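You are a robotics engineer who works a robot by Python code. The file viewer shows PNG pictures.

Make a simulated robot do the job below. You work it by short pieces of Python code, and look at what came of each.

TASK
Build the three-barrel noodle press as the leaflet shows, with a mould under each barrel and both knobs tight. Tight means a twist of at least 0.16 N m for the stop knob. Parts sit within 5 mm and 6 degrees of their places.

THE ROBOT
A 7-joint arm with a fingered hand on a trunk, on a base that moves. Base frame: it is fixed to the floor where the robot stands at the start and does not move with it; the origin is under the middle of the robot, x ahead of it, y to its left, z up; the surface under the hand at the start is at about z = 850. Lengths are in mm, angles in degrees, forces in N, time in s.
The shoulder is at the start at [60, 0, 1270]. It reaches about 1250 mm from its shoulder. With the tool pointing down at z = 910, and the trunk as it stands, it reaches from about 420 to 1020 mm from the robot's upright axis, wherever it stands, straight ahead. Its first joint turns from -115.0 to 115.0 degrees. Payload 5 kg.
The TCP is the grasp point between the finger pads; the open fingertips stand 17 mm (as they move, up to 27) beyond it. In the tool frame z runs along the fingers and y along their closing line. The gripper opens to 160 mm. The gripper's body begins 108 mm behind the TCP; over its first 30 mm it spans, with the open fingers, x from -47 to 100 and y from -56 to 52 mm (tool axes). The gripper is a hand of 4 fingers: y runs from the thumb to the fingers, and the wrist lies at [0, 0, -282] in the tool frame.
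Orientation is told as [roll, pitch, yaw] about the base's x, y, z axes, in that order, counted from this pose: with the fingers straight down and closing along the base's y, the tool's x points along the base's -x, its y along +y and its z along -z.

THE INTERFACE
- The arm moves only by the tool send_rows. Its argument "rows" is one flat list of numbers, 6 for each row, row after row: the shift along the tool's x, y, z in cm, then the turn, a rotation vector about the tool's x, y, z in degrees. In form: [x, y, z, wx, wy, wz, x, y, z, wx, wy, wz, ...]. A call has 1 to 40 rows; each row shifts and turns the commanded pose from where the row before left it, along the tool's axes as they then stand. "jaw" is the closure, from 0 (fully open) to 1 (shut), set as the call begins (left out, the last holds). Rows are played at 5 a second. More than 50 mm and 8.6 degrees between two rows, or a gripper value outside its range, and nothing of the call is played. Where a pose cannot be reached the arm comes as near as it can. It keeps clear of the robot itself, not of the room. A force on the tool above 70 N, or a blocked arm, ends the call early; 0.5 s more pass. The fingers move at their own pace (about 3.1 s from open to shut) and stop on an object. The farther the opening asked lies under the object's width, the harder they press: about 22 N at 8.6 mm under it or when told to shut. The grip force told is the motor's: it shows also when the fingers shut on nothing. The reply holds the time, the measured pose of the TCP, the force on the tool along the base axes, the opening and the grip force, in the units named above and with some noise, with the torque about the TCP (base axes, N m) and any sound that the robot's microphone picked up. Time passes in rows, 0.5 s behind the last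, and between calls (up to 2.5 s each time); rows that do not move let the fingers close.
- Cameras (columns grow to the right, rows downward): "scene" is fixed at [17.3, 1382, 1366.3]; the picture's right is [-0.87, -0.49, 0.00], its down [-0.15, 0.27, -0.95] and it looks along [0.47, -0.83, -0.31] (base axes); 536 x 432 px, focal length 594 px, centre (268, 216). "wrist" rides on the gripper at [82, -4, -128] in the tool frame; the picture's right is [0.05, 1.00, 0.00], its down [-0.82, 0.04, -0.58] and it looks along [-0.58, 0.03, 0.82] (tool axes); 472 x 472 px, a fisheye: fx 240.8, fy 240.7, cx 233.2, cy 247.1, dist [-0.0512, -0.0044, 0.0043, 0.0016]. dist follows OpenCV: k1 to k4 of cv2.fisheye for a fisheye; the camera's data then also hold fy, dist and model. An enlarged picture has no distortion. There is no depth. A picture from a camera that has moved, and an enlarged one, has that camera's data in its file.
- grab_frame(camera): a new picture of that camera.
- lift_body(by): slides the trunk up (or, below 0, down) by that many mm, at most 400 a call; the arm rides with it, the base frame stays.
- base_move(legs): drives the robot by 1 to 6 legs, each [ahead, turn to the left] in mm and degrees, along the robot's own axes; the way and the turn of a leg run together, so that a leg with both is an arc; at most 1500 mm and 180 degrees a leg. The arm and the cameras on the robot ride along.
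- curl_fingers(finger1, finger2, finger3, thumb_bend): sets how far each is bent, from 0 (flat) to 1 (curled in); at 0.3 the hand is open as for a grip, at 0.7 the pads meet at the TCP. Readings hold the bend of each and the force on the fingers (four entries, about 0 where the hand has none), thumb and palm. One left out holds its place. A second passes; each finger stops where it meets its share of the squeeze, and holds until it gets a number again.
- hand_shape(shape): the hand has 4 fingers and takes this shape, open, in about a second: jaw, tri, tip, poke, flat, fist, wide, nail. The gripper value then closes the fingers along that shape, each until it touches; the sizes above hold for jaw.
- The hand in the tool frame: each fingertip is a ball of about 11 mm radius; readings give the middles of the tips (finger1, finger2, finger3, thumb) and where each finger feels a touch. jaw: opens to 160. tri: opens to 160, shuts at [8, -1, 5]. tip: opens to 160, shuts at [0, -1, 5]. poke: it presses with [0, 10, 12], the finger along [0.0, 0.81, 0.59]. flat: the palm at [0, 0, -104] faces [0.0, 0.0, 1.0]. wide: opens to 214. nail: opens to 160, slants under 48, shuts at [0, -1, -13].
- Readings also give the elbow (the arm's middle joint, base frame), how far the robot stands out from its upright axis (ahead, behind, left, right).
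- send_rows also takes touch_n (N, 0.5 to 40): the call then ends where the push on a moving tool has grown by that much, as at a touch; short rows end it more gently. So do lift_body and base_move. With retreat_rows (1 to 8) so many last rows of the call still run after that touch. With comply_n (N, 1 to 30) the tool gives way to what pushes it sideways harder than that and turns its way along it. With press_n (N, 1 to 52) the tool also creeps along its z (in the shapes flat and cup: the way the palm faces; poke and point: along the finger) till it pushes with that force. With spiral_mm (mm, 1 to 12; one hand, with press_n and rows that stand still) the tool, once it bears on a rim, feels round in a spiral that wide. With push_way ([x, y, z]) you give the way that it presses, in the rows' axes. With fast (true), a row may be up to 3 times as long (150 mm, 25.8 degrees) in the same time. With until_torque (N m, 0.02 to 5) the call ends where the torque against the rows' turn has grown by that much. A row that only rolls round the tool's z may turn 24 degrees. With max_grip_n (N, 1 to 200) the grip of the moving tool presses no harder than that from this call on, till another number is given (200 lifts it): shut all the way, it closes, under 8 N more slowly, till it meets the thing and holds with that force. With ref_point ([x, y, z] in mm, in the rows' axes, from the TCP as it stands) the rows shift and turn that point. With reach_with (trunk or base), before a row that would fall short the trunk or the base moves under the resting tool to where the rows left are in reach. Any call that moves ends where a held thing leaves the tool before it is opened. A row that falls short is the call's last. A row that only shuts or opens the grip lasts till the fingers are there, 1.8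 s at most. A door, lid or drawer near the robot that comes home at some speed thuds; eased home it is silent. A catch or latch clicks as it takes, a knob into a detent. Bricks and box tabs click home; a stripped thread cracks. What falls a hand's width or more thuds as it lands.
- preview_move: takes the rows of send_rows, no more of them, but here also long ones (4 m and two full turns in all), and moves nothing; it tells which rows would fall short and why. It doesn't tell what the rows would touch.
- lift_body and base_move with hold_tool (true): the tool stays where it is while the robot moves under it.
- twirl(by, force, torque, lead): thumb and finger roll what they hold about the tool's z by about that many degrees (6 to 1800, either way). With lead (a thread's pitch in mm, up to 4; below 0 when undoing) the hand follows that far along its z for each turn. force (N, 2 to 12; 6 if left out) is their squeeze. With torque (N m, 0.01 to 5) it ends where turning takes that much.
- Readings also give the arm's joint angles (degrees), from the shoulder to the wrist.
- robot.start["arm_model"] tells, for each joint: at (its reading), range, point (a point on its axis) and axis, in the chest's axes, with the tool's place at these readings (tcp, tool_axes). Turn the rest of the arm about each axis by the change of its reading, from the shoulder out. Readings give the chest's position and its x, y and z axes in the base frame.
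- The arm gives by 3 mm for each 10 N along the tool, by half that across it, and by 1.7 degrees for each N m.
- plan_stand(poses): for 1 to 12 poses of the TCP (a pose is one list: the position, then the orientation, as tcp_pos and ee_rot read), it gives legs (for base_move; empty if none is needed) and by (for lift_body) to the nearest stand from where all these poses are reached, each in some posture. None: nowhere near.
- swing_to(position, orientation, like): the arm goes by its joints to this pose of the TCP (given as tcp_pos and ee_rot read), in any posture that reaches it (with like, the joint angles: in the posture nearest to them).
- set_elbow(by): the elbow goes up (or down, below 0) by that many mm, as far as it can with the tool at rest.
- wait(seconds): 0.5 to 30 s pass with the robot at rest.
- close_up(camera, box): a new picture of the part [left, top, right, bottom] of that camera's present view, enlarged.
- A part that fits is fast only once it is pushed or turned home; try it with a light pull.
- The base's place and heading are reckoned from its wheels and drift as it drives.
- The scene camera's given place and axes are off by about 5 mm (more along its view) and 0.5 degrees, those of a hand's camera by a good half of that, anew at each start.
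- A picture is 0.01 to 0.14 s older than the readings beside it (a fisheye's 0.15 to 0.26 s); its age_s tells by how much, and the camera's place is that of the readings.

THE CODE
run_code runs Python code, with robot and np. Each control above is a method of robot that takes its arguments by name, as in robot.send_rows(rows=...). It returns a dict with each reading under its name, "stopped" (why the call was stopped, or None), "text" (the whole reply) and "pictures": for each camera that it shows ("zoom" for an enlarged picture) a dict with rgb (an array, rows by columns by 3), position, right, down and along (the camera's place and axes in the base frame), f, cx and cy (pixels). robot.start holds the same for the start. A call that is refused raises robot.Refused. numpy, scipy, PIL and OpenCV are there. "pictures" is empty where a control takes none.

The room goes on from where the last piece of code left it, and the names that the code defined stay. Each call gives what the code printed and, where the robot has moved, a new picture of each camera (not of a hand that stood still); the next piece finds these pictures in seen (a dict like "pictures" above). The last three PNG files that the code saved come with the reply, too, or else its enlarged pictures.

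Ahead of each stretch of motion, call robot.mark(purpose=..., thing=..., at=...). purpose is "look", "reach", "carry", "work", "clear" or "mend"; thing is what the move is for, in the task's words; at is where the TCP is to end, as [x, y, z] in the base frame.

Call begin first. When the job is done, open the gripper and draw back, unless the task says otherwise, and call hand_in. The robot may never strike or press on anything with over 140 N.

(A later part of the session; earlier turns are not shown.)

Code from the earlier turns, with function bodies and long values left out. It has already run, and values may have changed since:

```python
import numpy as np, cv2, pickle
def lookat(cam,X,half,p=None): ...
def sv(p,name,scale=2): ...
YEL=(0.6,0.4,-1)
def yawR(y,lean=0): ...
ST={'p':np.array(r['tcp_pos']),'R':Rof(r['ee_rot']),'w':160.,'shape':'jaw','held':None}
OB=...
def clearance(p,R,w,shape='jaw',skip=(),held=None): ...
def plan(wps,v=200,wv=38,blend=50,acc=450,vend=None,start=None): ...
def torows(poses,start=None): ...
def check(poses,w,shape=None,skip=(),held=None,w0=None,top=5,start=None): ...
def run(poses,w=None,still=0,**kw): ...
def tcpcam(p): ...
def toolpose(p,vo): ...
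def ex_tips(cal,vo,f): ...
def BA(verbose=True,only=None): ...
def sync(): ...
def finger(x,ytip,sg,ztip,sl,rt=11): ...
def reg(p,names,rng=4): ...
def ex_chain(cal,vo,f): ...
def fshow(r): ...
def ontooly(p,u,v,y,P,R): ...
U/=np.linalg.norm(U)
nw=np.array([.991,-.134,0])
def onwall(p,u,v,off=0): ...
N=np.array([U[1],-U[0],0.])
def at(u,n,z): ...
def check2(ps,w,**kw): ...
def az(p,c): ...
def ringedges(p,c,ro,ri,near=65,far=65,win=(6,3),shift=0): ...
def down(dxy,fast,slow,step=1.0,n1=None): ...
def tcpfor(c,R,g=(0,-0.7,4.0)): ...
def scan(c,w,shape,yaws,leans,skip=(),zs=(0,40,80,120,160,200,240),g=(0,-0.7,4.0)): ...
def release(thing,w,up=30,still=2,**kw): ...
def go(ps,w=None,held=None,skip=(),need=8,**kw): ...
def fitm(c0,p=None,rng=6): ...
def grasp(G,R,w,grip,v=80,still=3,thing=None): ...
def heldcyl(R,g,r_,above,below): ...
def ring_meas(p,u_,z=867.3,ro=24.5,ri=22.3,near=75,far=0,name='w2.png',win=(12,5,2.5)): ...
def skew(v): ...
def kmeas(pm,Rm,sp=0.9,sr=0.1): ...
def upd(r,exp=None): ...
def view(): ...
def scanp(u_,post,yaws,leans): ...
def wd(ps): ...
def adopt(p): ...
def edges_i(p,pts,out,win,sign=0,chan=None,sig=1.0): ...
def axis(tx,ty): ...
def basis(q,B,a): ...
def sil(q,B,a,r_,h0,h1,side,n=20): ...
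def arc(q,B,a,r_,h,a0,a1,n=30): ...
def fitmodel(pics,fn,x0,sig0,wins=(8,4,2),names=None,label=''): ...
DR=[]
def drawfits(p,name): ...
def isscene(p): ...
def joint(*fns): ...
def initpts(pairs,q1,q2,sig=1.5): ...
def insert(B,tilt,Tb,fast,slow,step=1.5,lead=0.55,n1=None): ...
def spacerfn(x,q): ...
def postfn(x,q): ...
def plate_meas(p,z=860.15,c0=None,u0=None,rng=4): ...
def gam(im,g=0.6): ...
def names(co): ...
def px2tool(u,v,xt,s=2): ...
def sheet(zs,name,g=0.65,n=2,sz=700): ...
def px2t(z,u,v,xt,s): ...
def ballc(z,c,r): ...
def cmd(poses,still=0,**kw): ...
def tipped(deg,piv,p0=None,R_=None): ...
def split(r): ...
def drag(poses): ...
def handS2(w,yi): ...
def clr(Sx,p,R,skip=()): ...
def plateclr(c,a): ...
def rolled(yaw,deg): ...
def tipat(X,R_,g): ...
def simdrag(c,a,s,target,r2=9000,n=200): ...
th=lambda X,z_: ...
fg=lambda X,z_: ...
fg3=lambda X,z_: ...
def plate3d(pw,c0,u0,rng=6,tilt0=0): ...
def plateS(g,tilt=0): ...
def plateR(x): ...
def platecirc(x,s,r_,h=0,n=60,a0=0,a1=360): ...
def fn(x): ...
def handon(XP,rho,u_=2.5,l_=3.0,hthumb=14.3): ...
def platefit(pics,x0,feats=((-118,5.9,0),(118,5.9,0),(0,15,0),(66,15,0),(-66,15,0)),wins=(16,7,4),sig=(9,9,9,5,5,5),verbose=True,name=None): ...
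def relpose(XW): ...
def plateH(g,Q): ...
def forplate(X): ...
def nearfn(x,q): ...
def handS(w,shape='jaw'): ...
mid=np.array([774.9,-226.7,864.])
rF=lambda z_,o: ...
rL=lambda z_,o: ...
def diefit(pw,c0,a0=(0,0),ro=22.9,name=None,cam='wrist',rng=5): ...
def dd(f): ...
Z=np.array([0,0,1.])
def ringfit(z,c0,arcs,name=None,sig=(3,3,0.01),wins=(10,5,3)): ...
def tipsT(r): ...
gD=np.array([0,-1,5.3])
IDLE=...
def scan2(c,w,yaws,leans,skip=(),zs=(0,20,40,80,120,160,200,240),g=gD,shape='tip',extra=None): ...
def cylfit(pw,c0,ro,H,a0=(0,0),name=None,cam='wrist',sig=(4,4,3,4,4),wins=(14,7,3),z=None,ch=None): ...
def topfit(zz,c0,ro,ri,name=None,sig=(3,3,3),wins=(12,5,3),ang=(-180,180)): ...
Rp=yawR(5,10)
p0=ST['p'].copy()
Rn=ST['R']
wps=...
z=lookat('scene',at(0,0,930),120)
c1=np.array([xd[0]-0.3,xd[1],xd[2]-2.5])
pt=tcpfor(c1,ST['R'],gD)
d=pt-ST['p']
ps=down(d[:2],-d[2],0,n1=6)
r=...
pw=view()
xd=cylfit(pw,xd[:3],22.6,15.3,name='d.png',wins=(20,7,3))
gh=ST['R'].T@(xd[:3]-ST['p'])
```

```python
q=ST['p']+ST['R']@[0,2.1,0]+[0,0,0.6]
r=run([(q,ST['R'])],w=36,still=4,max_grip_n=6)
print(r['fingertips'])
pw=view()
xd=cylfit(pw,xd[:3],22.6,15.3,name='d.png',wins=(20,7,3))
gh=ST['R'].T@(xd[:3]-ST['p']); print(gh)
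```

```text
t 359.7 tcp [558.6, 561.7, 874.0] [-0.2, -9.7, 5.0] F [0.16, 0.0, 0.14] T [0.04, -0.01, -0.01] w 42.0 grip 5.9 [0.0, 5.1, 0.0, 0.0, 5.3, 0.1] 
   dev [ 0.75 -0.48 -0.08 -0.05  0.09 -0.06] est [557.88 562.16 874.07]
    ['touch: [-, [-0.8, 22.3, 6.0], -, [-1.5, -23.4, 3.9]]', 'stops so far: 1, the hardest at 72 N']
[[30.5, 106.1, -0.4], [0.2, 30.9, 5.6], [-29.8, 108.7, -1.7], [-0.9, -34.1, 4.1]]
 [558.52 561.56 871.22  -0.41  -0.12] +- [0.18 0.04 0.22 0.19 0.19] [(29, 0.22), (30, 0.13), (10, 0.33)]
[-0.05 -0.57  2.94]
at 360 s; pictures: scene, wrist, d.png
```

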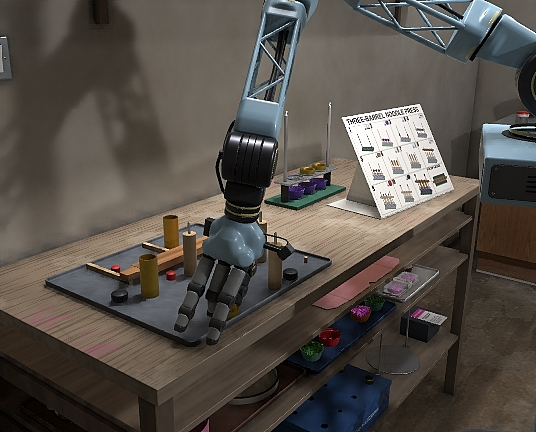

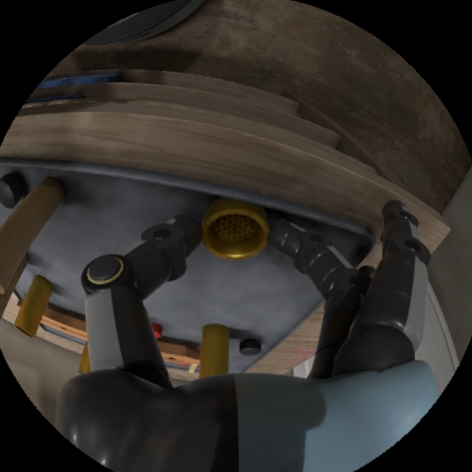

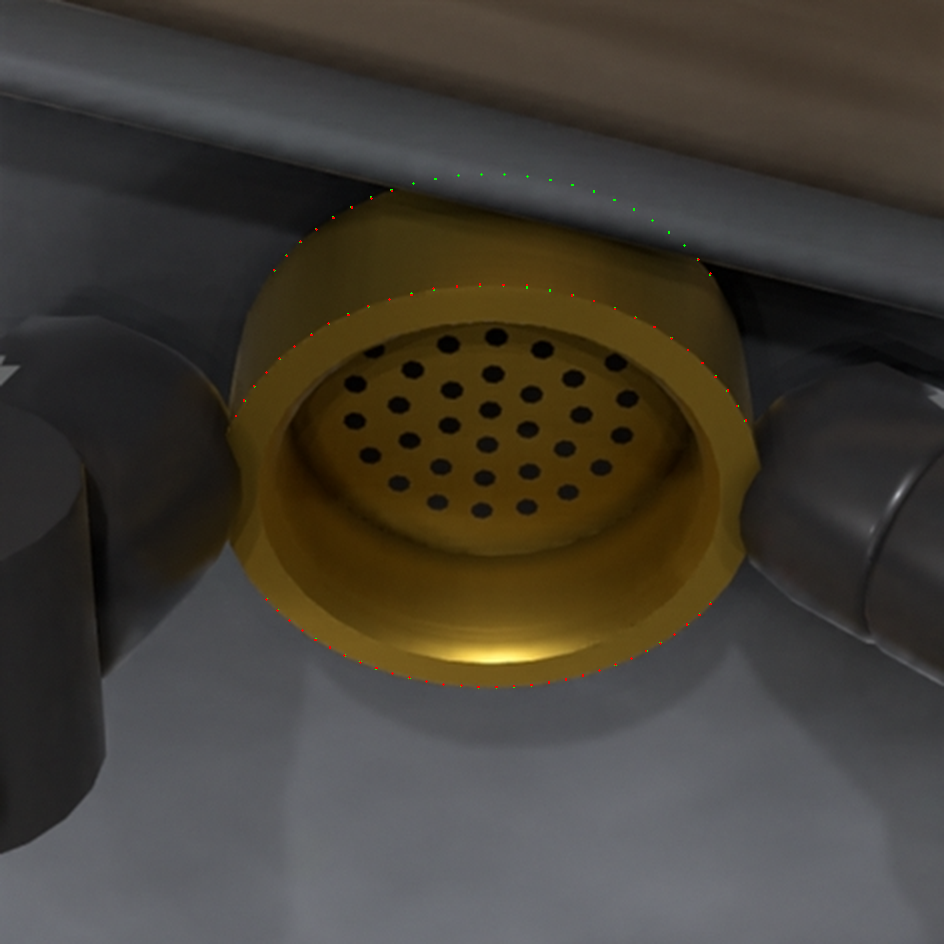

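```python
OB.pop('d1',None)
R3=yawR(55,10)
ring0=np.array([775.2,-225.9,929])+66*U
ph=tcpfor(ring0+[0,0,14+15.3],R3,gh)
held=np.vstack([heldcyl(ST['R'],gh,23,0,15.5),IDLE])
p0=ST['p'].copy()
wps=[(p0+[0,0,130],ST['R']),(at(230,-25,1172),R3),(at(45,5,1182),R3),(ph+[0,0,90]-6*U+3*N,R3),(ph,R3)]
ps=[(p0+[0,0,2],ST['R']),(p0+[0,0,8],ST['R'])]
ps+=plan(wps,v=230,blend=55,start=ps[-1])
m=check(ps[2:],42.5,held=held,skip=('floor',),top=8,start=ps[1])
Wr=np.array([p_+R_@[0,0,-282] for p_,R_ in ps]); print(Wr[:,2].max(), (Wr@nw)[Wr[:,2]>1385].max())
print(robot.preview_move(rows=torows(ps))['text'][:300])
```

```text
27 rows; clearance [('rimF', (6.4, 0)), ('ring0', (12.7, 26)), ('postN', (12.9, 26)), ('plate', (16.7, 26)), ('leaf', (18.8, 22)), ('rimL', (19.1, 0)), ('D1', (20.9, 26)), ('ring1', (21.1, 26))]
1456.1733918808138 779.5975809399653
every row is in reach
fingertips at the last pose, as now bent (base frame): [[681.0, -125.0, 958.0], [760.0, -143.0, 956.0], [712.0, -75.0, 970.0], [813.0, -180.0, 958.0]]
at 360 s; pictures: scene, wrist
```

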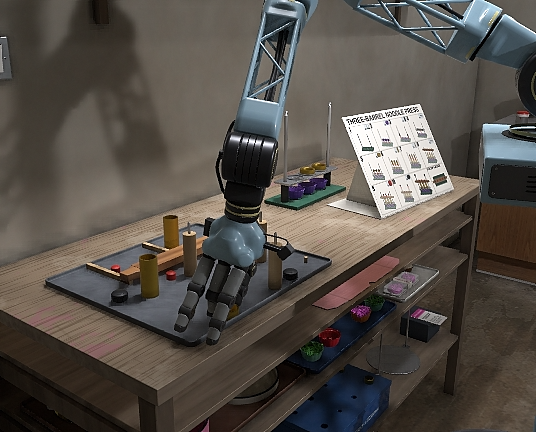

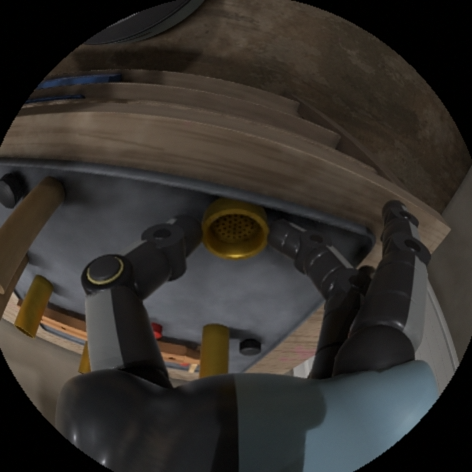

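```python
ph=ph+[-1.5,0,0]
wps=[(p0+[0,0,130],ST['R']),(at(230,-25,1175),R3),(at(45,5,1188),R3),(ph+[0,0,90]-8*U+3*N,R3),(ph,R3)]
ps=[(p0+[0,0,2],ST['R']),(p0+[0,0,8],ST['R'])]
ps+=plan(wps,v=210,blend=55,start=ps[-1])
m=check(ps[2:],42.5,held=held,skip=('floor','rimF'),top=8,start=ps[1]); assert m>10
robot.mark(purpose='carry',thing='die',at=(ph-[0,0,17]).tolist())
r=go(ps,held=held,need=-2,still=5)
pw=view()
xd=cylfit(pw,ST['p']+ST['R']@gh,22.6,15.3,name='d.png'); print(ST['R'].T@(xd[:3]-ST['p']))
z2=lookat('wrist',ring0,40,pw)
xr=ringfit(z2,ring0,[(23.5,0,-75,75,30),(27.2,0,-60,60,30)],'r1.png',wins=(16,5,3))
x1=topfit(lookat('wrist',[775.3,-225.5,938],38,pw),[775.3,-225.5,941],22.6,0,'a.png',wins=(24,6,3)); print(x1+66*U)
```

```text
29 rows; clearance [('ring0', (12.7, 28)), ('postN', (13.8, 28)), ('plate', (16.7, 28)), ('leaf', (17.1, 24)), ('rimL', (19.1, 0)), ('D1', (20.8, 28)), ('ring1', (21.0, 28)), ('spN', (28.5, 28))]
31 rows; clearance [('rimF', (-1.7, 0)), ('rimL', (9.1, 0)), ('ring0', (12.7, 30)), ('postN', (13.8, 30)), ('plate', (16.7, 30))]
wrist high: max z 1462, max n 779
t 367.0 tcp [782.9, -161.4, 962.2] [-0.1, -10.2, 54.9] F [-0.03, 0.05, -1.2] T [0.03, 0.01, 0.03] w 41.9 grip 5.9 [0.0, 4.7, 0.0, 0.0, 4.9, 0.1] 
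   dev [ 1.48 -0.82  1.01  0.11 -0.2  -0.12] est [ 782.09 -160.93  961.71]
    ['touch: [-, [-2.5, 22.9, 5.5], -, [-2.0, -22.8, 3.6]]', 'stops so far: 1, the hardest at 72 N']
 [ 783.41 -159.63  958.84    0.41   -0.34] +- [0.11 0.16 0.3  0.38 0.41] [(4, 1.54), (30, 0.11), (24, 0.19)]
[-0.77 -0.61  3.36]
 [ 782.58 -161.32  929.  ] +- [0.03 0.03 0.01] [(30, 0.13), (30, 0.24)]
 [ 773.83 -225.43  941.6 ] +- [0.06 0.04 0.15] [(60, 0.12)]
[ 782.34 -159.98  941.6 ]
at 367 s; pictures: scene, wrist, d.png, r1.png, a.png
```

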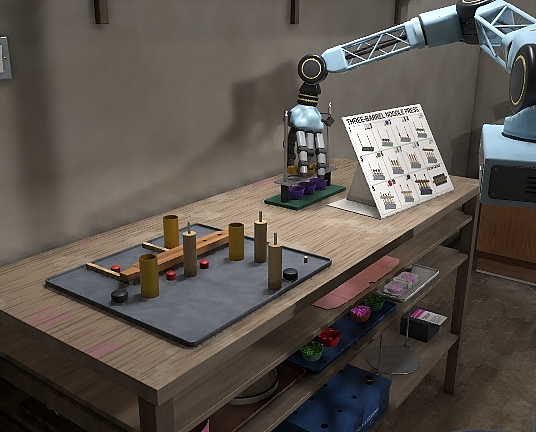

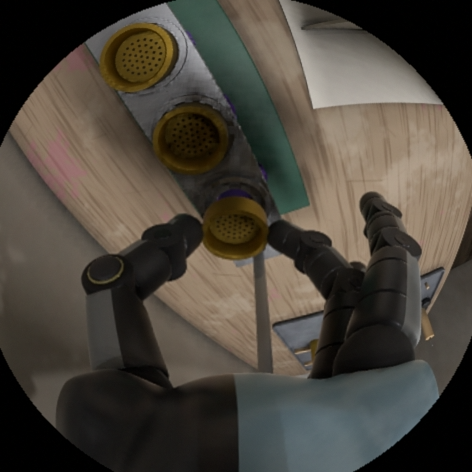

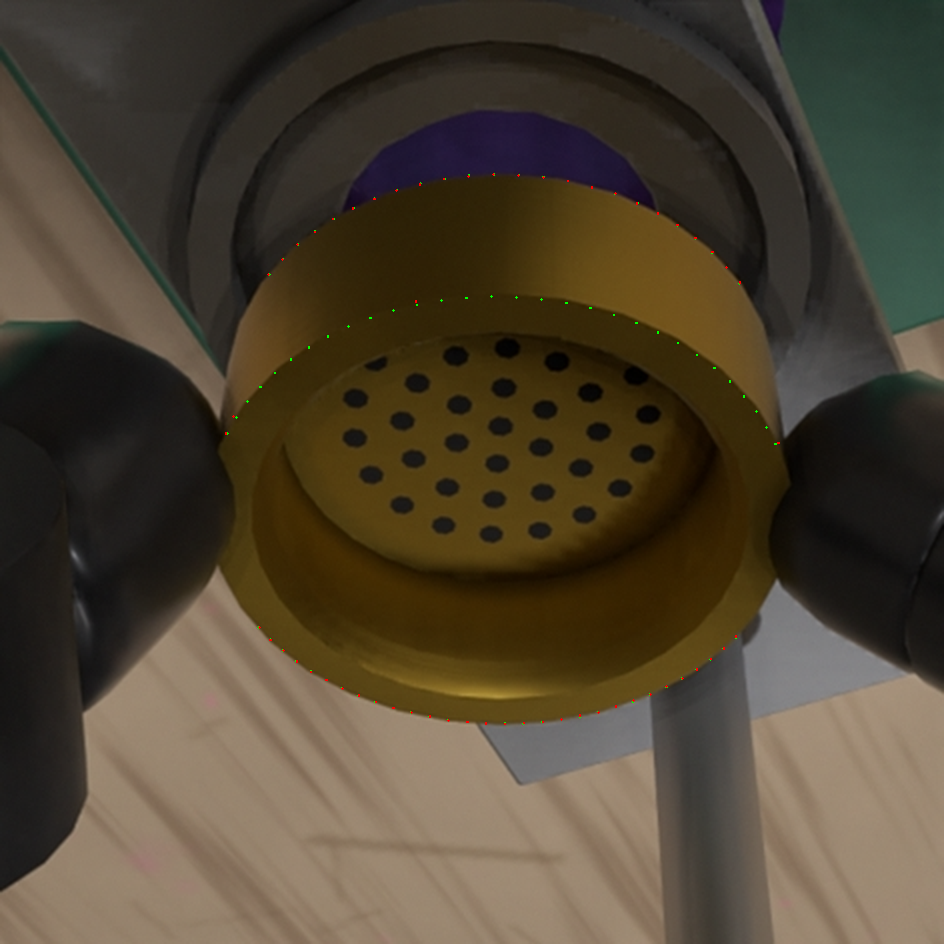

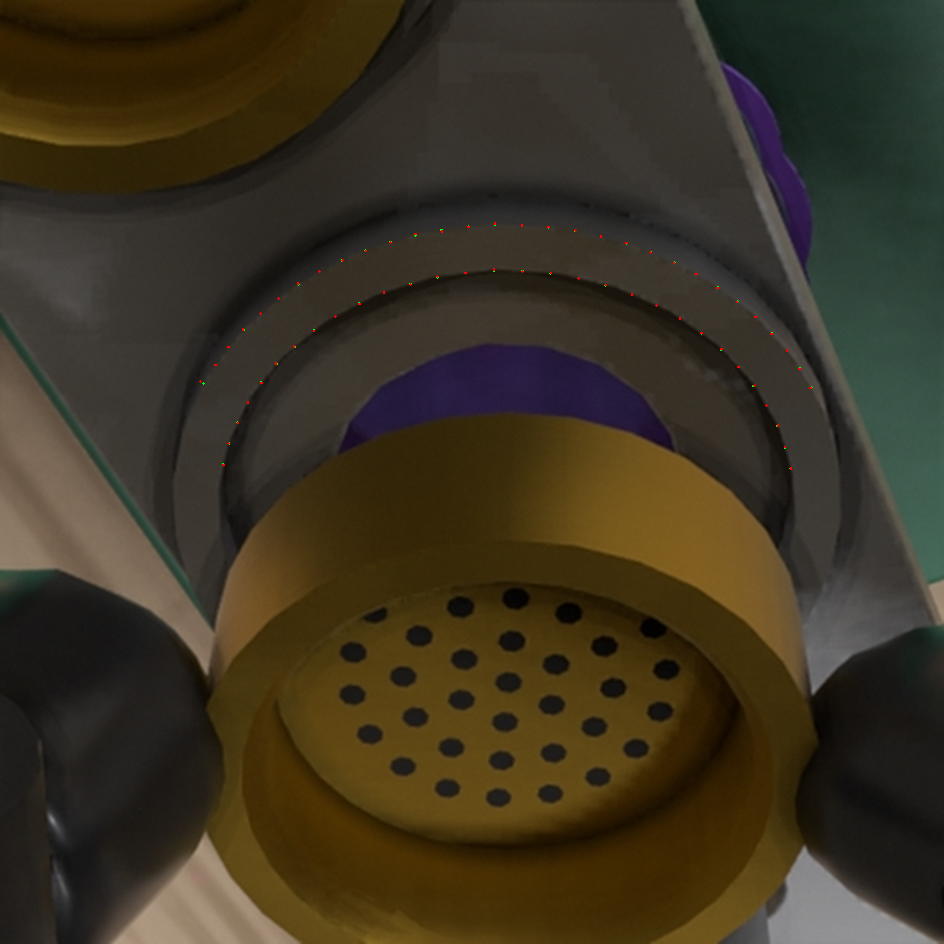

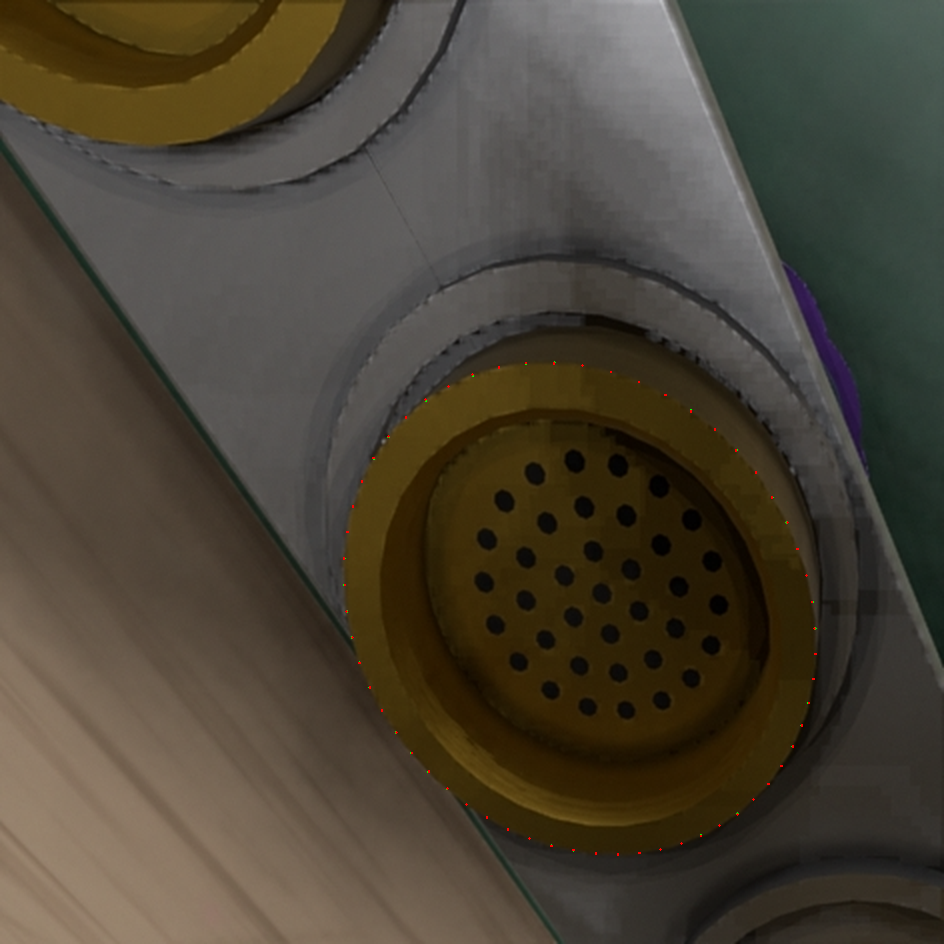

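```python
B=xd[:3]-15.3*axis(*xd[3:])
ps=insert(B,xd[3:]*0.5,(782.6,-161.15),10.5,9,step=1.0)
r=run(ps,touch_n=2)
pw=view(); xd=cylfit(pw,ST['p']+ST['R']@gh,22.6,15.3,name='d.png'); print(r['stopped'])
```

```text
t 370.0 tcp [781.8, -163.3, 944.4] [-0.1, -10.1, 54.9] F [0.7, -0.1, -2.0] T [0.02, 0.02, -0.02] w 42.0 grip 5.9 [0.1, 5.2, 0.1, 0.0, 5.2, 0.1] STOP: stopped in row 12: the force on the tool changed by as much as was asked; the commanded po
   dev [ 0.43 -1.36  1.89  0.13  0.16 -0.03] est [ 781.55 -162.27  944.32]
    ['touch: [-, [-1.8, 23.3, 6.2], -, [-1.7, -23.0, 3.9]]', 'stops so far: 1, the hardest at 72 N']
 [ 782.85 -161.26  941.11   -0.02   -0.53] +- [0.21 0.25 0.35 0.26 0.26] [(17, 0.25), (30, 0.11), (2, 0.32)]
stopped in row 12: the force on the tool changed by as much as was asked; the commanded pose now lies on the row's line, as far along as the tool got
at 370 s; pictures: scene, wrist, d.png
```

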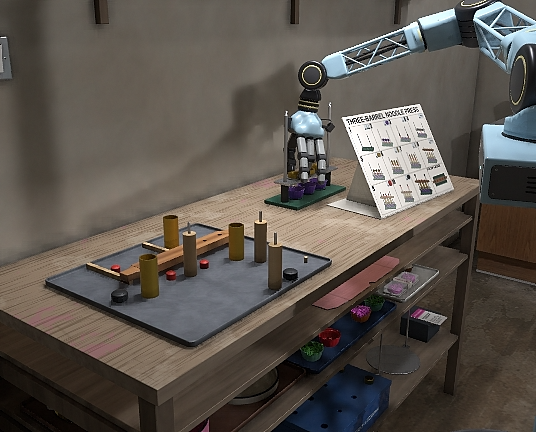

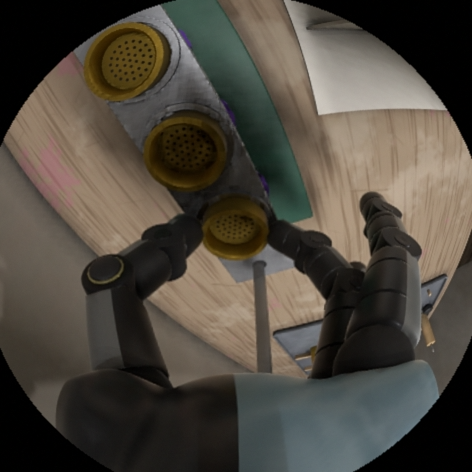

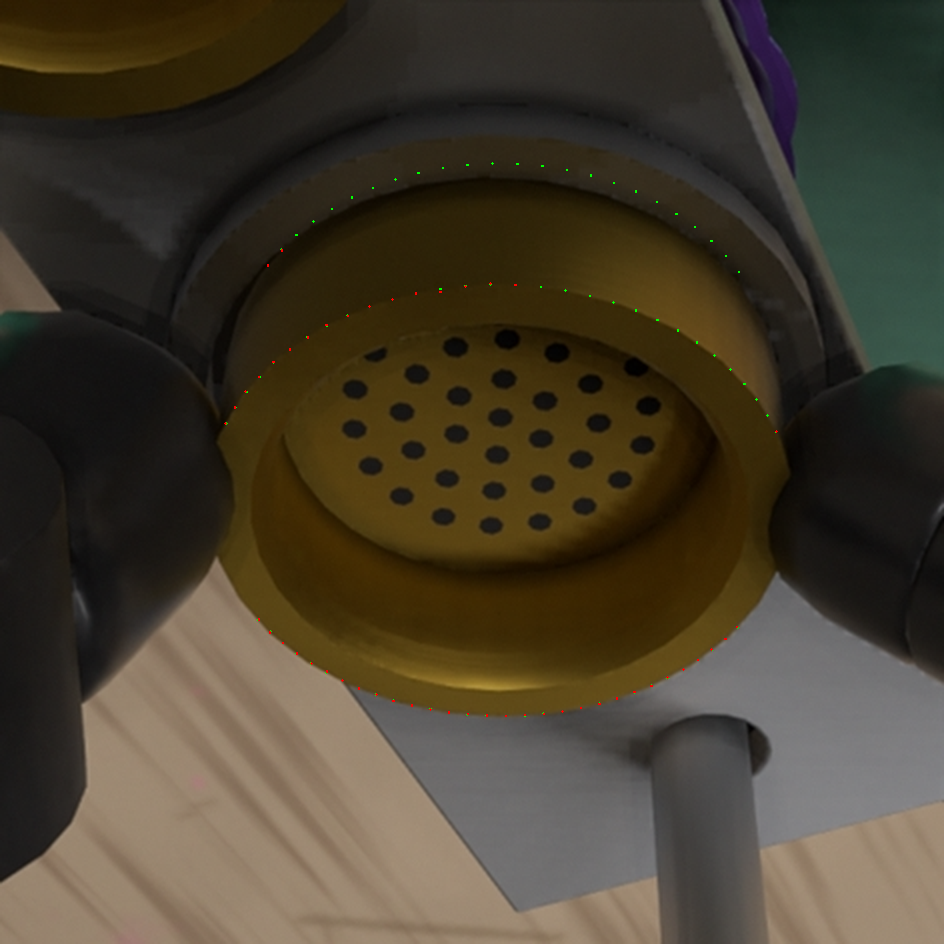

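```python
OB['D0']=(783.2,-160.9,23,925,941.3)
def inner(zz,c0,ri,name=None):
    def fn(x,q): return [(arc(q,x[:3],Z,x[3],0,110,250,30),0,YEL),(arc(q,x[:3],Z,x[3],0,-70,70,30),0,YEL),(arc(q,x[:3],Z,22.6,0,-180,180,60),-1,YEL)]
    DR.clear(); x_=fitmodel([zz],fn,[*c0,ri],(3,3,3,2),wins=(12,5,3))
    if name: drawfits(zz,name)
    return x_
x1=inner(lookat('wrist',[774.3,-225.5,938],34,pw),[774,-225.5,941.3],18.2,'a.png')
gB=np.array([0,-1,5.3])
zs=(0,20,40,80,120,160,200)
print('near'); scan2(at(66,0,1000),44,[45,55,65,82],[0,5,10],skip=('floor','D0'),zs=zs)
print('near2'); scan2(at(66,0,1000),44,[-70,-60,-50,-40,-8,10,25],[0,-10],skip=('floor','D0'),zs=zs)
print('far'); scan2(at(-66,0,1000),44,[-120,-100,-80,-60,-40],[0,5,10],skip=('floor','D2'),zs=zs)
print('mid'); scan2(at(0,0,1000),44,[-100,-80,-60,-40,20,40,55],[0],skip=('floor','D1'),zs=zs)
for b in('bR','bB','bL'):
    print(b); scan2([*OB[b][:2],926],46,[-130,-100,-70,-40,-10,20,50,80],[0,8],skip=('floor',b),zs=(0,20,40,80))
```

```text
[ 774.6  -225.44  941.26   19.29] +- [0.06 0.03 0.12 0.03] [(29, 0.17), (14, 0.22), (57, 0.17)]
near
lean 0 45:-13postN/48leaf  55:-6postN/30leaf  65:-5postN/14leaf  82:-2postN/8leaf
lean 5 45:-2postN/41leaf  55:4postN/26leaf  65:6postN/11leaf  82:8postN/9leaf
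lean 10 45:8postN/34leaf  55:14postN/22leaf  65:8leaf/17postN  82:11leaf/19postN
near2
lean 0 -70:-6postN/58D1  -60:-13postN/55D1  -50:-15postN/53D1  -40:-18postN/51D1  -8:-19postN/30leaf  10:-12postN/34leaf  25:-18postN/46leaf
lean -10 -70:8postN/58D1  -60:8postN/55D1  -50:3postN/52D1  -40:-5postN/51D1  -8:-14postN/49D1  10:-19postN/49D1  25:-12postN/51D1
far
lean 0 -120:-7postF/59D1  -100:-4postF/60ring2  -80:-6postF/60ring2  -60:-13postF/54D1  -40:-14postF/49leaf
lean 5 -120:4postF/59D1  -100:7postF/59postN  -80:5postF/60ring2  -60:-3postF/54D1  -40:-16postF/37leaf
lean 10 -120:14postF/59D1  -100:18postF/46postN  -80:16postF/58postN  -60:8postF/47leaf  -40:-5postF/27leaf
mid
lean 0 -100:6postN/60ring1  -80:19postN/57postF  -60:44postN/45postF  -40:14postN/40leaf  20:5postN/45postF  40:18leaf/37postN  55:9leaf/29postF
bR
lean 0 -130:18pB/28pBp  -100:-2pB/4pBp  -70:-9pBp/-7pB  -40:2pC/8pB  -10:-5pC/6pCp  20:20pC/29pCp  50:19pB/25pA  80:-7pB/4pBp
lean 8 -130:19pB/27bar  -100:1pB/10pBp  -70:-15pBp/-8pB  -40:-2pC/4pB  -10:-8pC/3pCp  20:22pC/33pCp  50:16pB/26pA  80:-10pB/-1pBp
bB
lean 0 -130:38bar/52stick0  -100:36bar/56stick0  -70:38bar/51stick0  -40:44bar/50stick0  -10:39bar/50stick0  20:31bar/31pC  50:17pC/28pCp  80:13bR/23pC
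lean 8 -130:38bar/52stick0  -100:36bar/54stick0  -70:38bar/50rimB  -40:44bar/50stick0  -10:36bar/50stick0  20:27bar/29pC  50:19pC/27bar  80:10bR/25pC
bL
lean 0 -130:31bar/46pC  -100:32bar/52c3  -70:35bar/45k2  -40:41k2/46bar  -10:35pCp/38pC  20:42bar/48pCp  50:36bar/56rimL  80:34bar/55k2
lean 8 -130:28bar/47c3  -100:33bar/53stick1  -70:36bar/45k2  -40:41k2/46bar  -10:37pCp/39pC  20:41pCp/42bar  50:36bar/60k2  80:34bar/55k2
at 370 s; pictures: a.png
```

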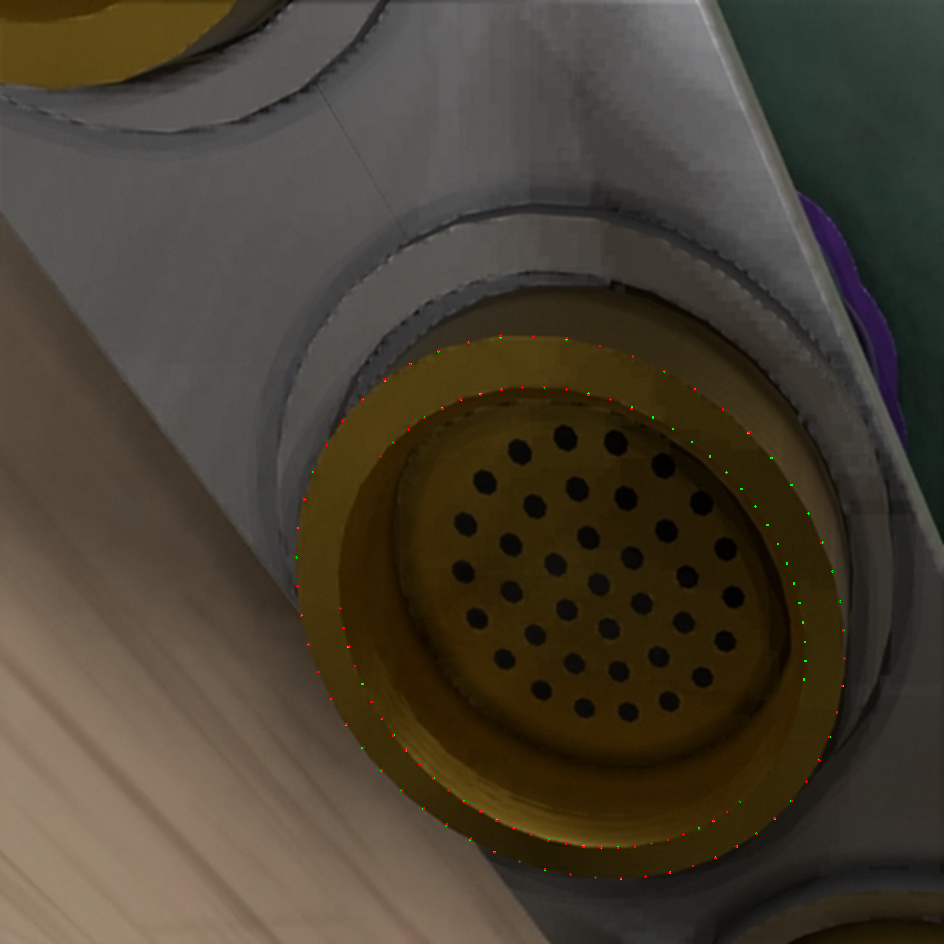

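```python
scan2([*OB['bR'][:2],926],53,[25,30,35,40,45],[10],skip=('floor','bR'),zs=(0,20,40,80))
Rp=yawR(33,10)
cb=np.array([691.2,317.1,926.0])
p0=ST['p'].copy(); Rn=ST['R']
wps=[(p0+[0,0,80]-6*U+3*N,Rn),(at(45,3,1185),Rn),(at(220,-20,1170),Rn),(tcpfor(cb+[0,-15,160],Rp,gB),Rp),(tcpfor(cb+[0,0,80],Rp,gB),Rp),(tcpfor(cb+[0,0,30],Rp,gB),Rp)]
ps=[(p0,Rn)]*2+plan(wps,v=220,blend=55)
check(ps,53,skip=('floor','D0','ring0','plate'),top=8)
robot.mark(purpose='reach',thing='barrel',at=tcpfor(cb,Rp,gB).tolist())
r=go(ps,w=53,skip=('D0','ring0','plate'),need=8,still=5)
pw=view()
zz=lookat('wrist',cb+[0,0,-20],55,pw); sv(zz,'b.png')
z=lookat('scene',at(0,0,930),120); sv(z,'s.png',1)
```

```text
lean 10 25:31pC/36pB  30:33pB/35pA  35:28pA/29pB  40:24pA/25pB  45:20pB/23pA
24 rows; clearance [('postN', (14.9, 1)), ('leaf', (16.9, 6)), ('bR', (18.0, 23)), ('ring1', (19.9, 0)), ('D1', (22.0, 0)), ('spN', (29.7, 0)), ('pB', (32.2, 23)), ('m0', (35.0, 0))]
24 rows; clearance [('postN', (14.9, 1)), ('leaf', (16.9, 6)), ('bR', (18.0, 23)), ('ring1', (19.9, 0)), ('D1', (22.0, 0))]
wrist high: max z 1457, max n 777
t 376.8 tcp [687.3, 316.9, 958.0] [-0.2, -10.2, 33.4] F [-0.02, 0.02, -0.07] T [-0.03, -0.01, 0.02] w 52.3 grip 0.0 [0.0, 0.0, 0.1, 0.1, 0.1, 0.1] 
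   dev [-2.58 -0.54 -3.22 -0.06 -0.28  0.36] est [688.16 317.09 959.24]
    ['stops so far: 1, the hardest at 72 N']
at 377 s; pictures: scene, wrist, b.png, s.png
```

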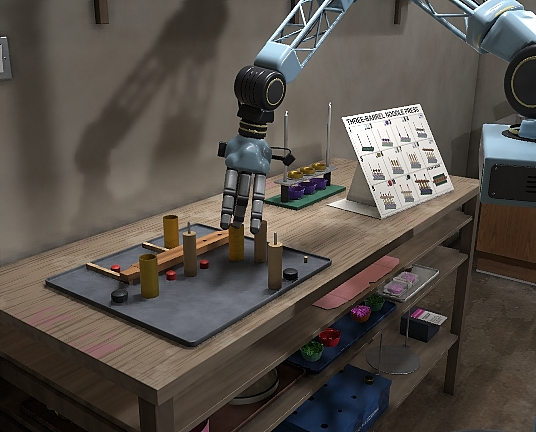

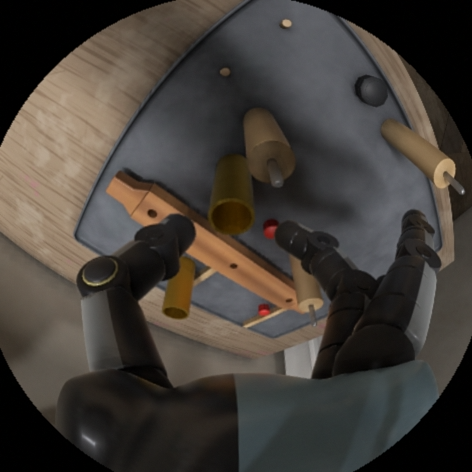

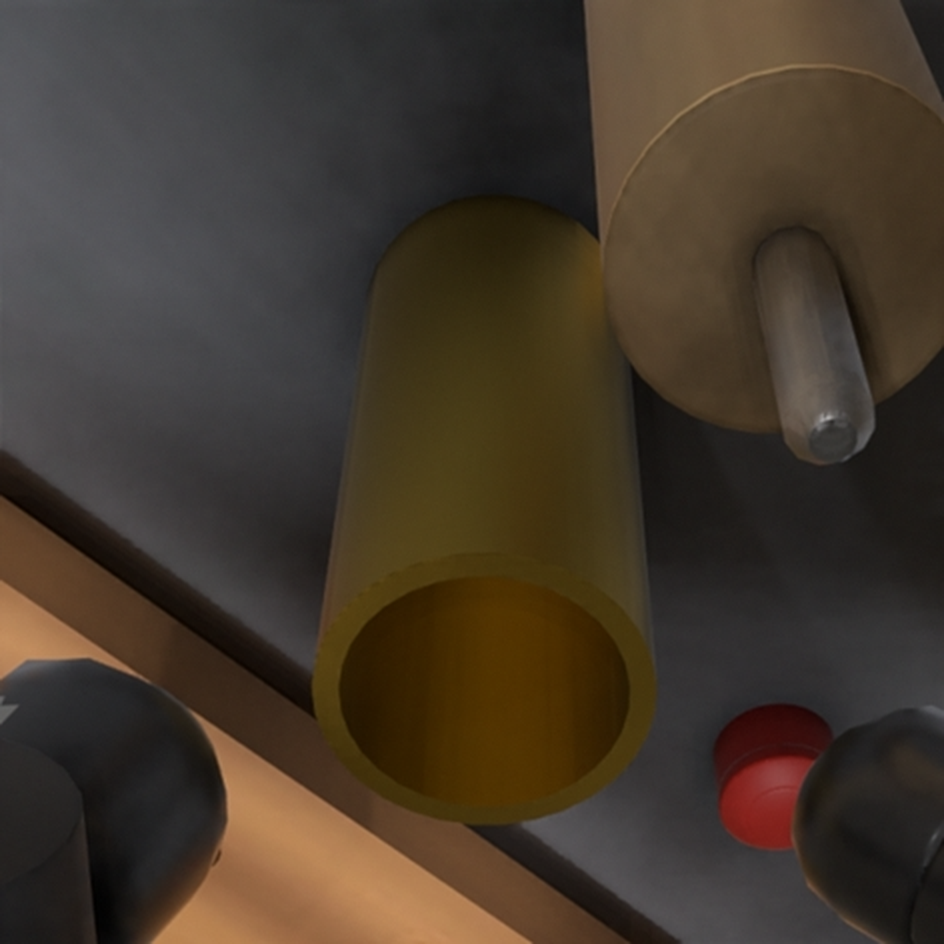

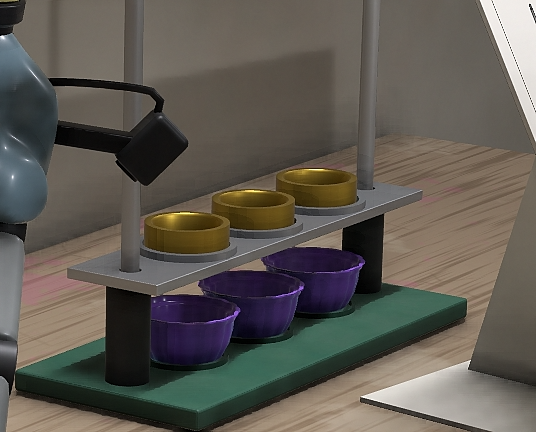

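```python
def barfit(pw,c0,a0=(0,0),name=None,sig=(4,4,3,3,3),wins=(20,8,3),ro=17.5,ri=14.65,H=80,far=(115,245),sl=(-75,-25),bot=(-60,60)):
    zz=lookat('wrist',np.array(c0)-[0,0,28],52,pw)
    def fn(x,q):
        a=axis(x[3],x[4]);B=x[:3]
        o=[(arc(q,B,a,ro,0,*far,30),-1,YEL),(arc(q,B,a,ri,0,-180,180,40),0,None),(sil(q,B,a,ro,*sl,1),0,None),(sil(q,B,a,ro,*sl,-1),0,None)]
        if bot: o.append((arc(q,B,a,ro,-H,*bot,24),-1,YEL))
        return o
    DR.clear(); x_=fitmodel([zz],fn,[*c0,*a0],sig,wins=wins)
    if name: drawfits(zz,name)
    return x_
xb=barfit(pw,[691.2,317.1,935],name='b.png')
xb=barfit(pw,xb[:3],sig=(4,4,3,.2,.2),wins=(6,3),name='b.png')
```

```text
[691.98 316.31 933.9   -0.04  -0.2 ] +- [0.13 0.1  0.18 0.08 0.07] [(30, 0.28), (40, 0.31), (18, 0.15), (19, 0.06), (21, 0.09)]
 [692.11 316.38 933.66  -0.02  -0.17] +- [0.13 0.09 0.18 0.07 0.07] [(30, 0.24), (40, 0.35), (19, 0.1), (19, 0.05), (21, 0.14)]
at 377 s; pictures: b.png
```

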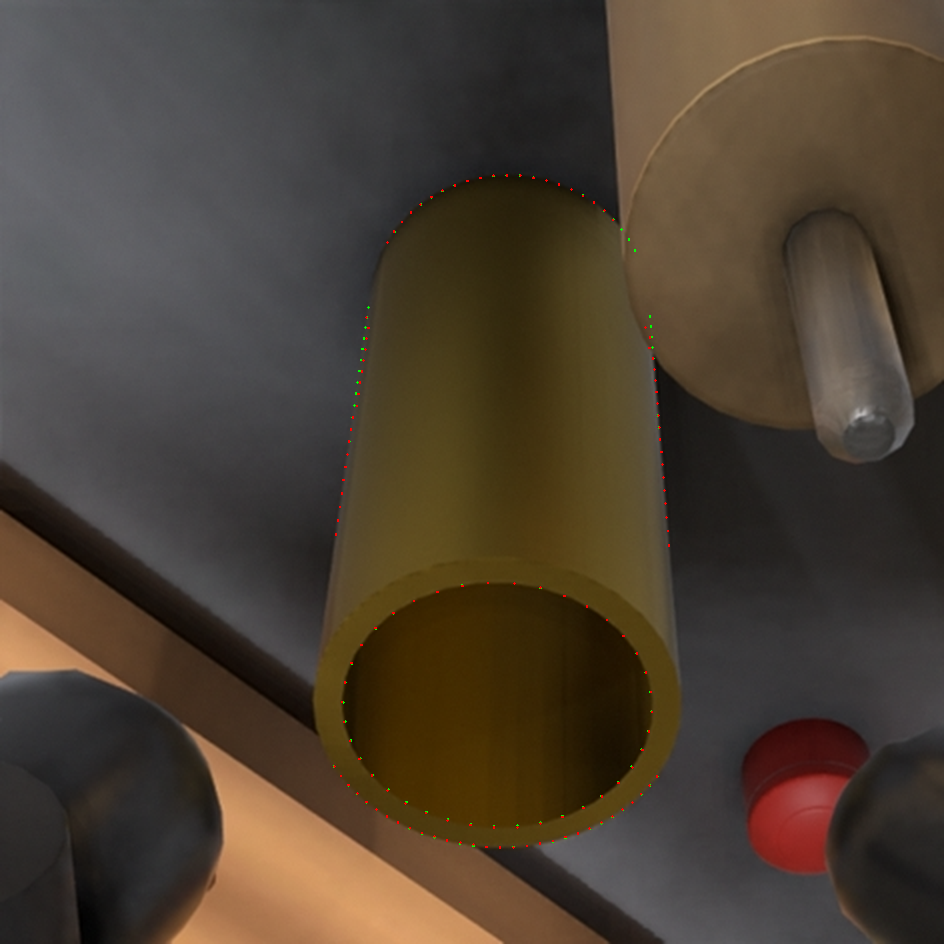

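```python
def pick(c,w1,w2,grip,g=gB,n1=5,still=4,thing=None):
    pt=tcpfor(c,ST['R'],g); d=pt-ST['p']; print('d',d)
    ps=down(d[:2],-d[2],0,n1=n1)
    m=check(ps,w1,skip=('floor',),top=4)
    r=run(ps,w=w1)
    assert not r['stopped'] and abs(r['contact_force'][2])<2.5
    r=run([],w=w2,still=still,max_grip_n=grip); print(r['fingertips'])
    return r
r=pick([xb[0],xb[1],xb[2]-9],44,24,9)
pw=view(); xb=barfit(pw,xb[:3],name='b.png',far=(130,230))
gh=ST['R'].T@(xb[:3]-ST['p']); print(gh)
```

```text
d [  2.86  -0.77 -29.7 ]
5 rows; clearance [('bR', (4.2, 3)), ('pB', (28.5, 4)), ('pA', (30.5, 2)), ('pBp', (38.6, 4))]
t 378.3 tcp [690.8, 313.8, 930.4] [-0.2, -10.2, 33.4] F [0.9, -0.4, -0.4] T [-0.01, -0.01, -0.01] w 44.6 grip 0.0 [0.0, 0.0, 0.0, 0.1, 0.1, 0.0] 
   dev [ 0.02 -2.92  0.53  0.02 -0.13  0.1 ] est [690.77 315.94 930.02]
    ['stops so far: 1, the hardest at 72 N']
t 380.2 tcp [690.8, 313.8, 930.3] [-0.3, -10.1, 33.3] F [0.2, -0.13, 0.05] T [0.0, -0.02, -0.01] w 31.8 grip 9.0 [0.0, 6.9, 0.1, 0.0, 7.5, 0.0] 
   dev [ 0.03 -2.14  0.28 -0.12 -0.07 -0.04] est [690.77 315.86 930.03]
    ['touch: [-, [2.8, 17.4, 5.5], -, [-0.7, -18.3, 3.8]]', 'stops so far: 1, the hardest at 72 N']
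[[30.1, 98.2, 3.0], [0.2, 25.9, 5.2], [-30.1, 101.3, 2.3], [-0.5, -27.4, 4.1]]
 [691.1  315.69 934.14  -0.1   -0.24] +- [0.13 0.1  0.15 0.07 0.07] [(21, 0.34), (40, 0.24), (20, 0.1), (19, 0.15), (24, 0.15)]
[-0.72 -0.34 -3.81]
at 380 s; pictures: scene, wrist, b.png
```

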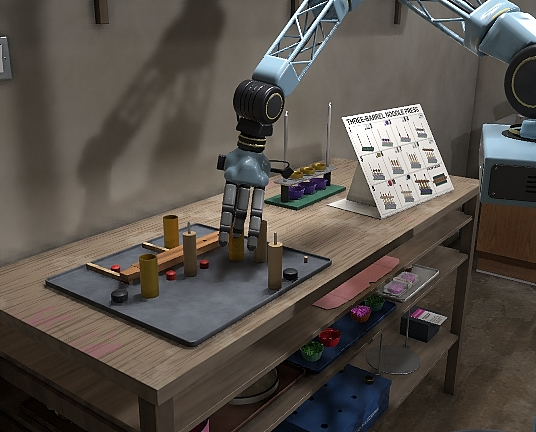

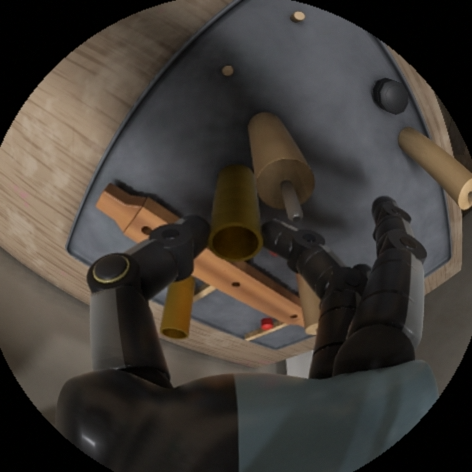

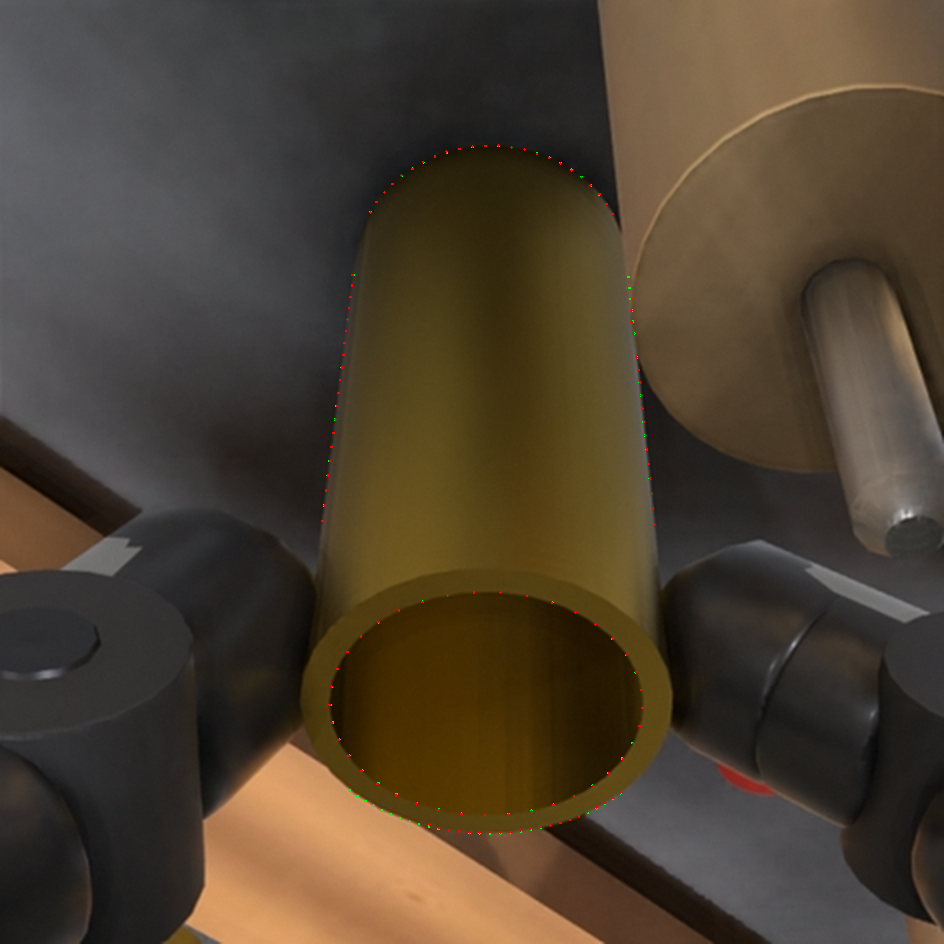

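```python
OB.pop('bR',None)
R3=yawR(56,10)
die0=np.array([783.3,-161.0,941.0])
ph=tcpfor(die0+[0,0,12+80],R3,gh)
held=np.vstack([heldcyl(ST['R'],gh,17.5,0,80),IDLE])
p0=ST['p'].copy()
def lift2(): 
    p0=ST['p'].copy(); return [(p0+[0,0,2],ST['R']),(p0+[0,0,8],ST['R'])]
wps=[(p0+[0,0,120],ST['R']),(at(230,-45,1185),R3),(at(75,-42,1195),R3),(at(48,3,1170),R3),(ph+[0,0,60]-5*U+2*N,R3),(ph,R3)]
ps=lift2(); ps+=plan(wps,v=200,blend=50,acc=400,start=ps[-1])
m=check(ps[2:],32,held=held,skip=('floor',),top=8,start=ps[1])
Wr=np.array([p_+R_@[0,0,-282] for p_,R_ in ps]); print(Wr[:,2].max(), (Wr@nw)[Wr[:,2]>1385].max())
for i in range(12,len(ps)):
    c_=clearance(*ps[i],32,'tip',('floor',),held); print(i,np.round([(ps[i][0]-mid)@U,(ps[i][0]-mid)@N,ps[i][0][2]]),round(c_['postN'],1),round(c_['leaf'],1))
```

```text
22 rows; clearance [('D0', (10.6, 21)), ('leaf', (18.9, 19)), ('postN', (19.8, 21)), ('ring0', (22.9, 21)), ('pB', (25.3, 2)), ('plate', (26.9, 21)), ('D1', (28.0, 21)), ('pA', (31.1, 0))]
1469.7829262686655 778.8234781926002
12 [ 275.  -61. 1165.] 125.5 183.0
13 [ 239.  -51. 1178.] 102.1 178.3
14 [ 200.  -45. 1186.] 71.2 154.5
15 [ 161.  -44. 1189.] 38.3 123.3
16 [ 121.  -43. 1192.] 20.6 95.3
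17 [  82.  -38. 1192.] 30.5 68.0
18 [  57.  -12. 1177.] 40.4 48.7
19 [  53.    2. 1142.] 41.5 29.5
20 [  59.    2. 1103.] 35.8 21.7
21 [  63.    1. 1065.] 32.2 20.5
22 [  66.   -0. 1039.] 25.3 23.7
23 [  66.   -0. 1029.] 19.8 27.2
at 380 s; pictures: none, as the robot has not moved
```

```python
robot.mark(purpose='carry',thing='barrel',at=(ph-[0,0,24]).tolist())
r=go(ps,held=held,need=-2,still=6)
pw=view()
xb=barfit(pw,ST['p']+ST['R']@gh,name='b.png',far=(130,230),wins=(24,8,3)); print(ST['R'].T@(xb[:3]-ST['p']))
def dietop(pw,c0,name=None,ang=(-100,100),sig=(3,3,.01),ang2=(-70,70)):
    zz=lookat('wrist',c0,38,pw)
    def fn(x,q): return [(arc(q,x[:3],Z,22.6,0,*ang,40),0,None),(arc(q,x[:3],Z,19.3,0,*ang2,30),0,None),(arc(q,x[:3],Z,27.2,-12,-70,70,30),0,None)]
    DR.clear(); x_=fitmodel([zz],fn,list(c0),sig,wins=(14,5,3))
    if name: drawfits(zz,name)
    return x_
xt=dietop(pw,die0+[0,0,.2],'t.png')
B=xb[:3]-80*axis(*xb[3:]); print(B)
```

```text
24 rows; clearance [('D0', (10.6, 23)), ('leaf', (18.9, 21)), ('postN', (19.8, 23)), ('ring0', (22.9, 23)), ('pB', (25.3, 4))]
wrist high: max z 1470, max n 779
t 386.3 tcp [782.5, -163.3, 1030.6] [0.1, -9.7, 56.1] F [0.22, -0.17, -1.98] T [0.01, 0.01, -0.01] w 31.4 grip 9.1 [0.0, 6.7, 0.0, 0.0, 6.9, 0.0] 
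   dev [-0.49 -2.44  1.47 -0.19  0.25  0.12] est [ 782.8  -161.93 1029.9 ]
    ['touch: [-, [1.2, 17.2, 5.7], -, [-0.9, -18.6, 4.0]]', 'stops so far: 1, the hardest at 72 N']
 [ 783.15 -161.55 1032.48    0.26    0.18] +- [0.1  0.15 0.16 0.08 0.09] [(30, 0.32), (40, 0.52), (19, 0.22), (20, 0.19), (22, 0.18)]
[-1.   -0.13 -2.91]
 [ 783.04 -160.41  941.2 ] +- [0.04 0.03 0.01] [(37, 0.41), (16, 0.37), (22, 1.48)]
[ 782.78 -161.81  952.49]
at 386 s; pictures: scene, wrist, b.png, t.png
```

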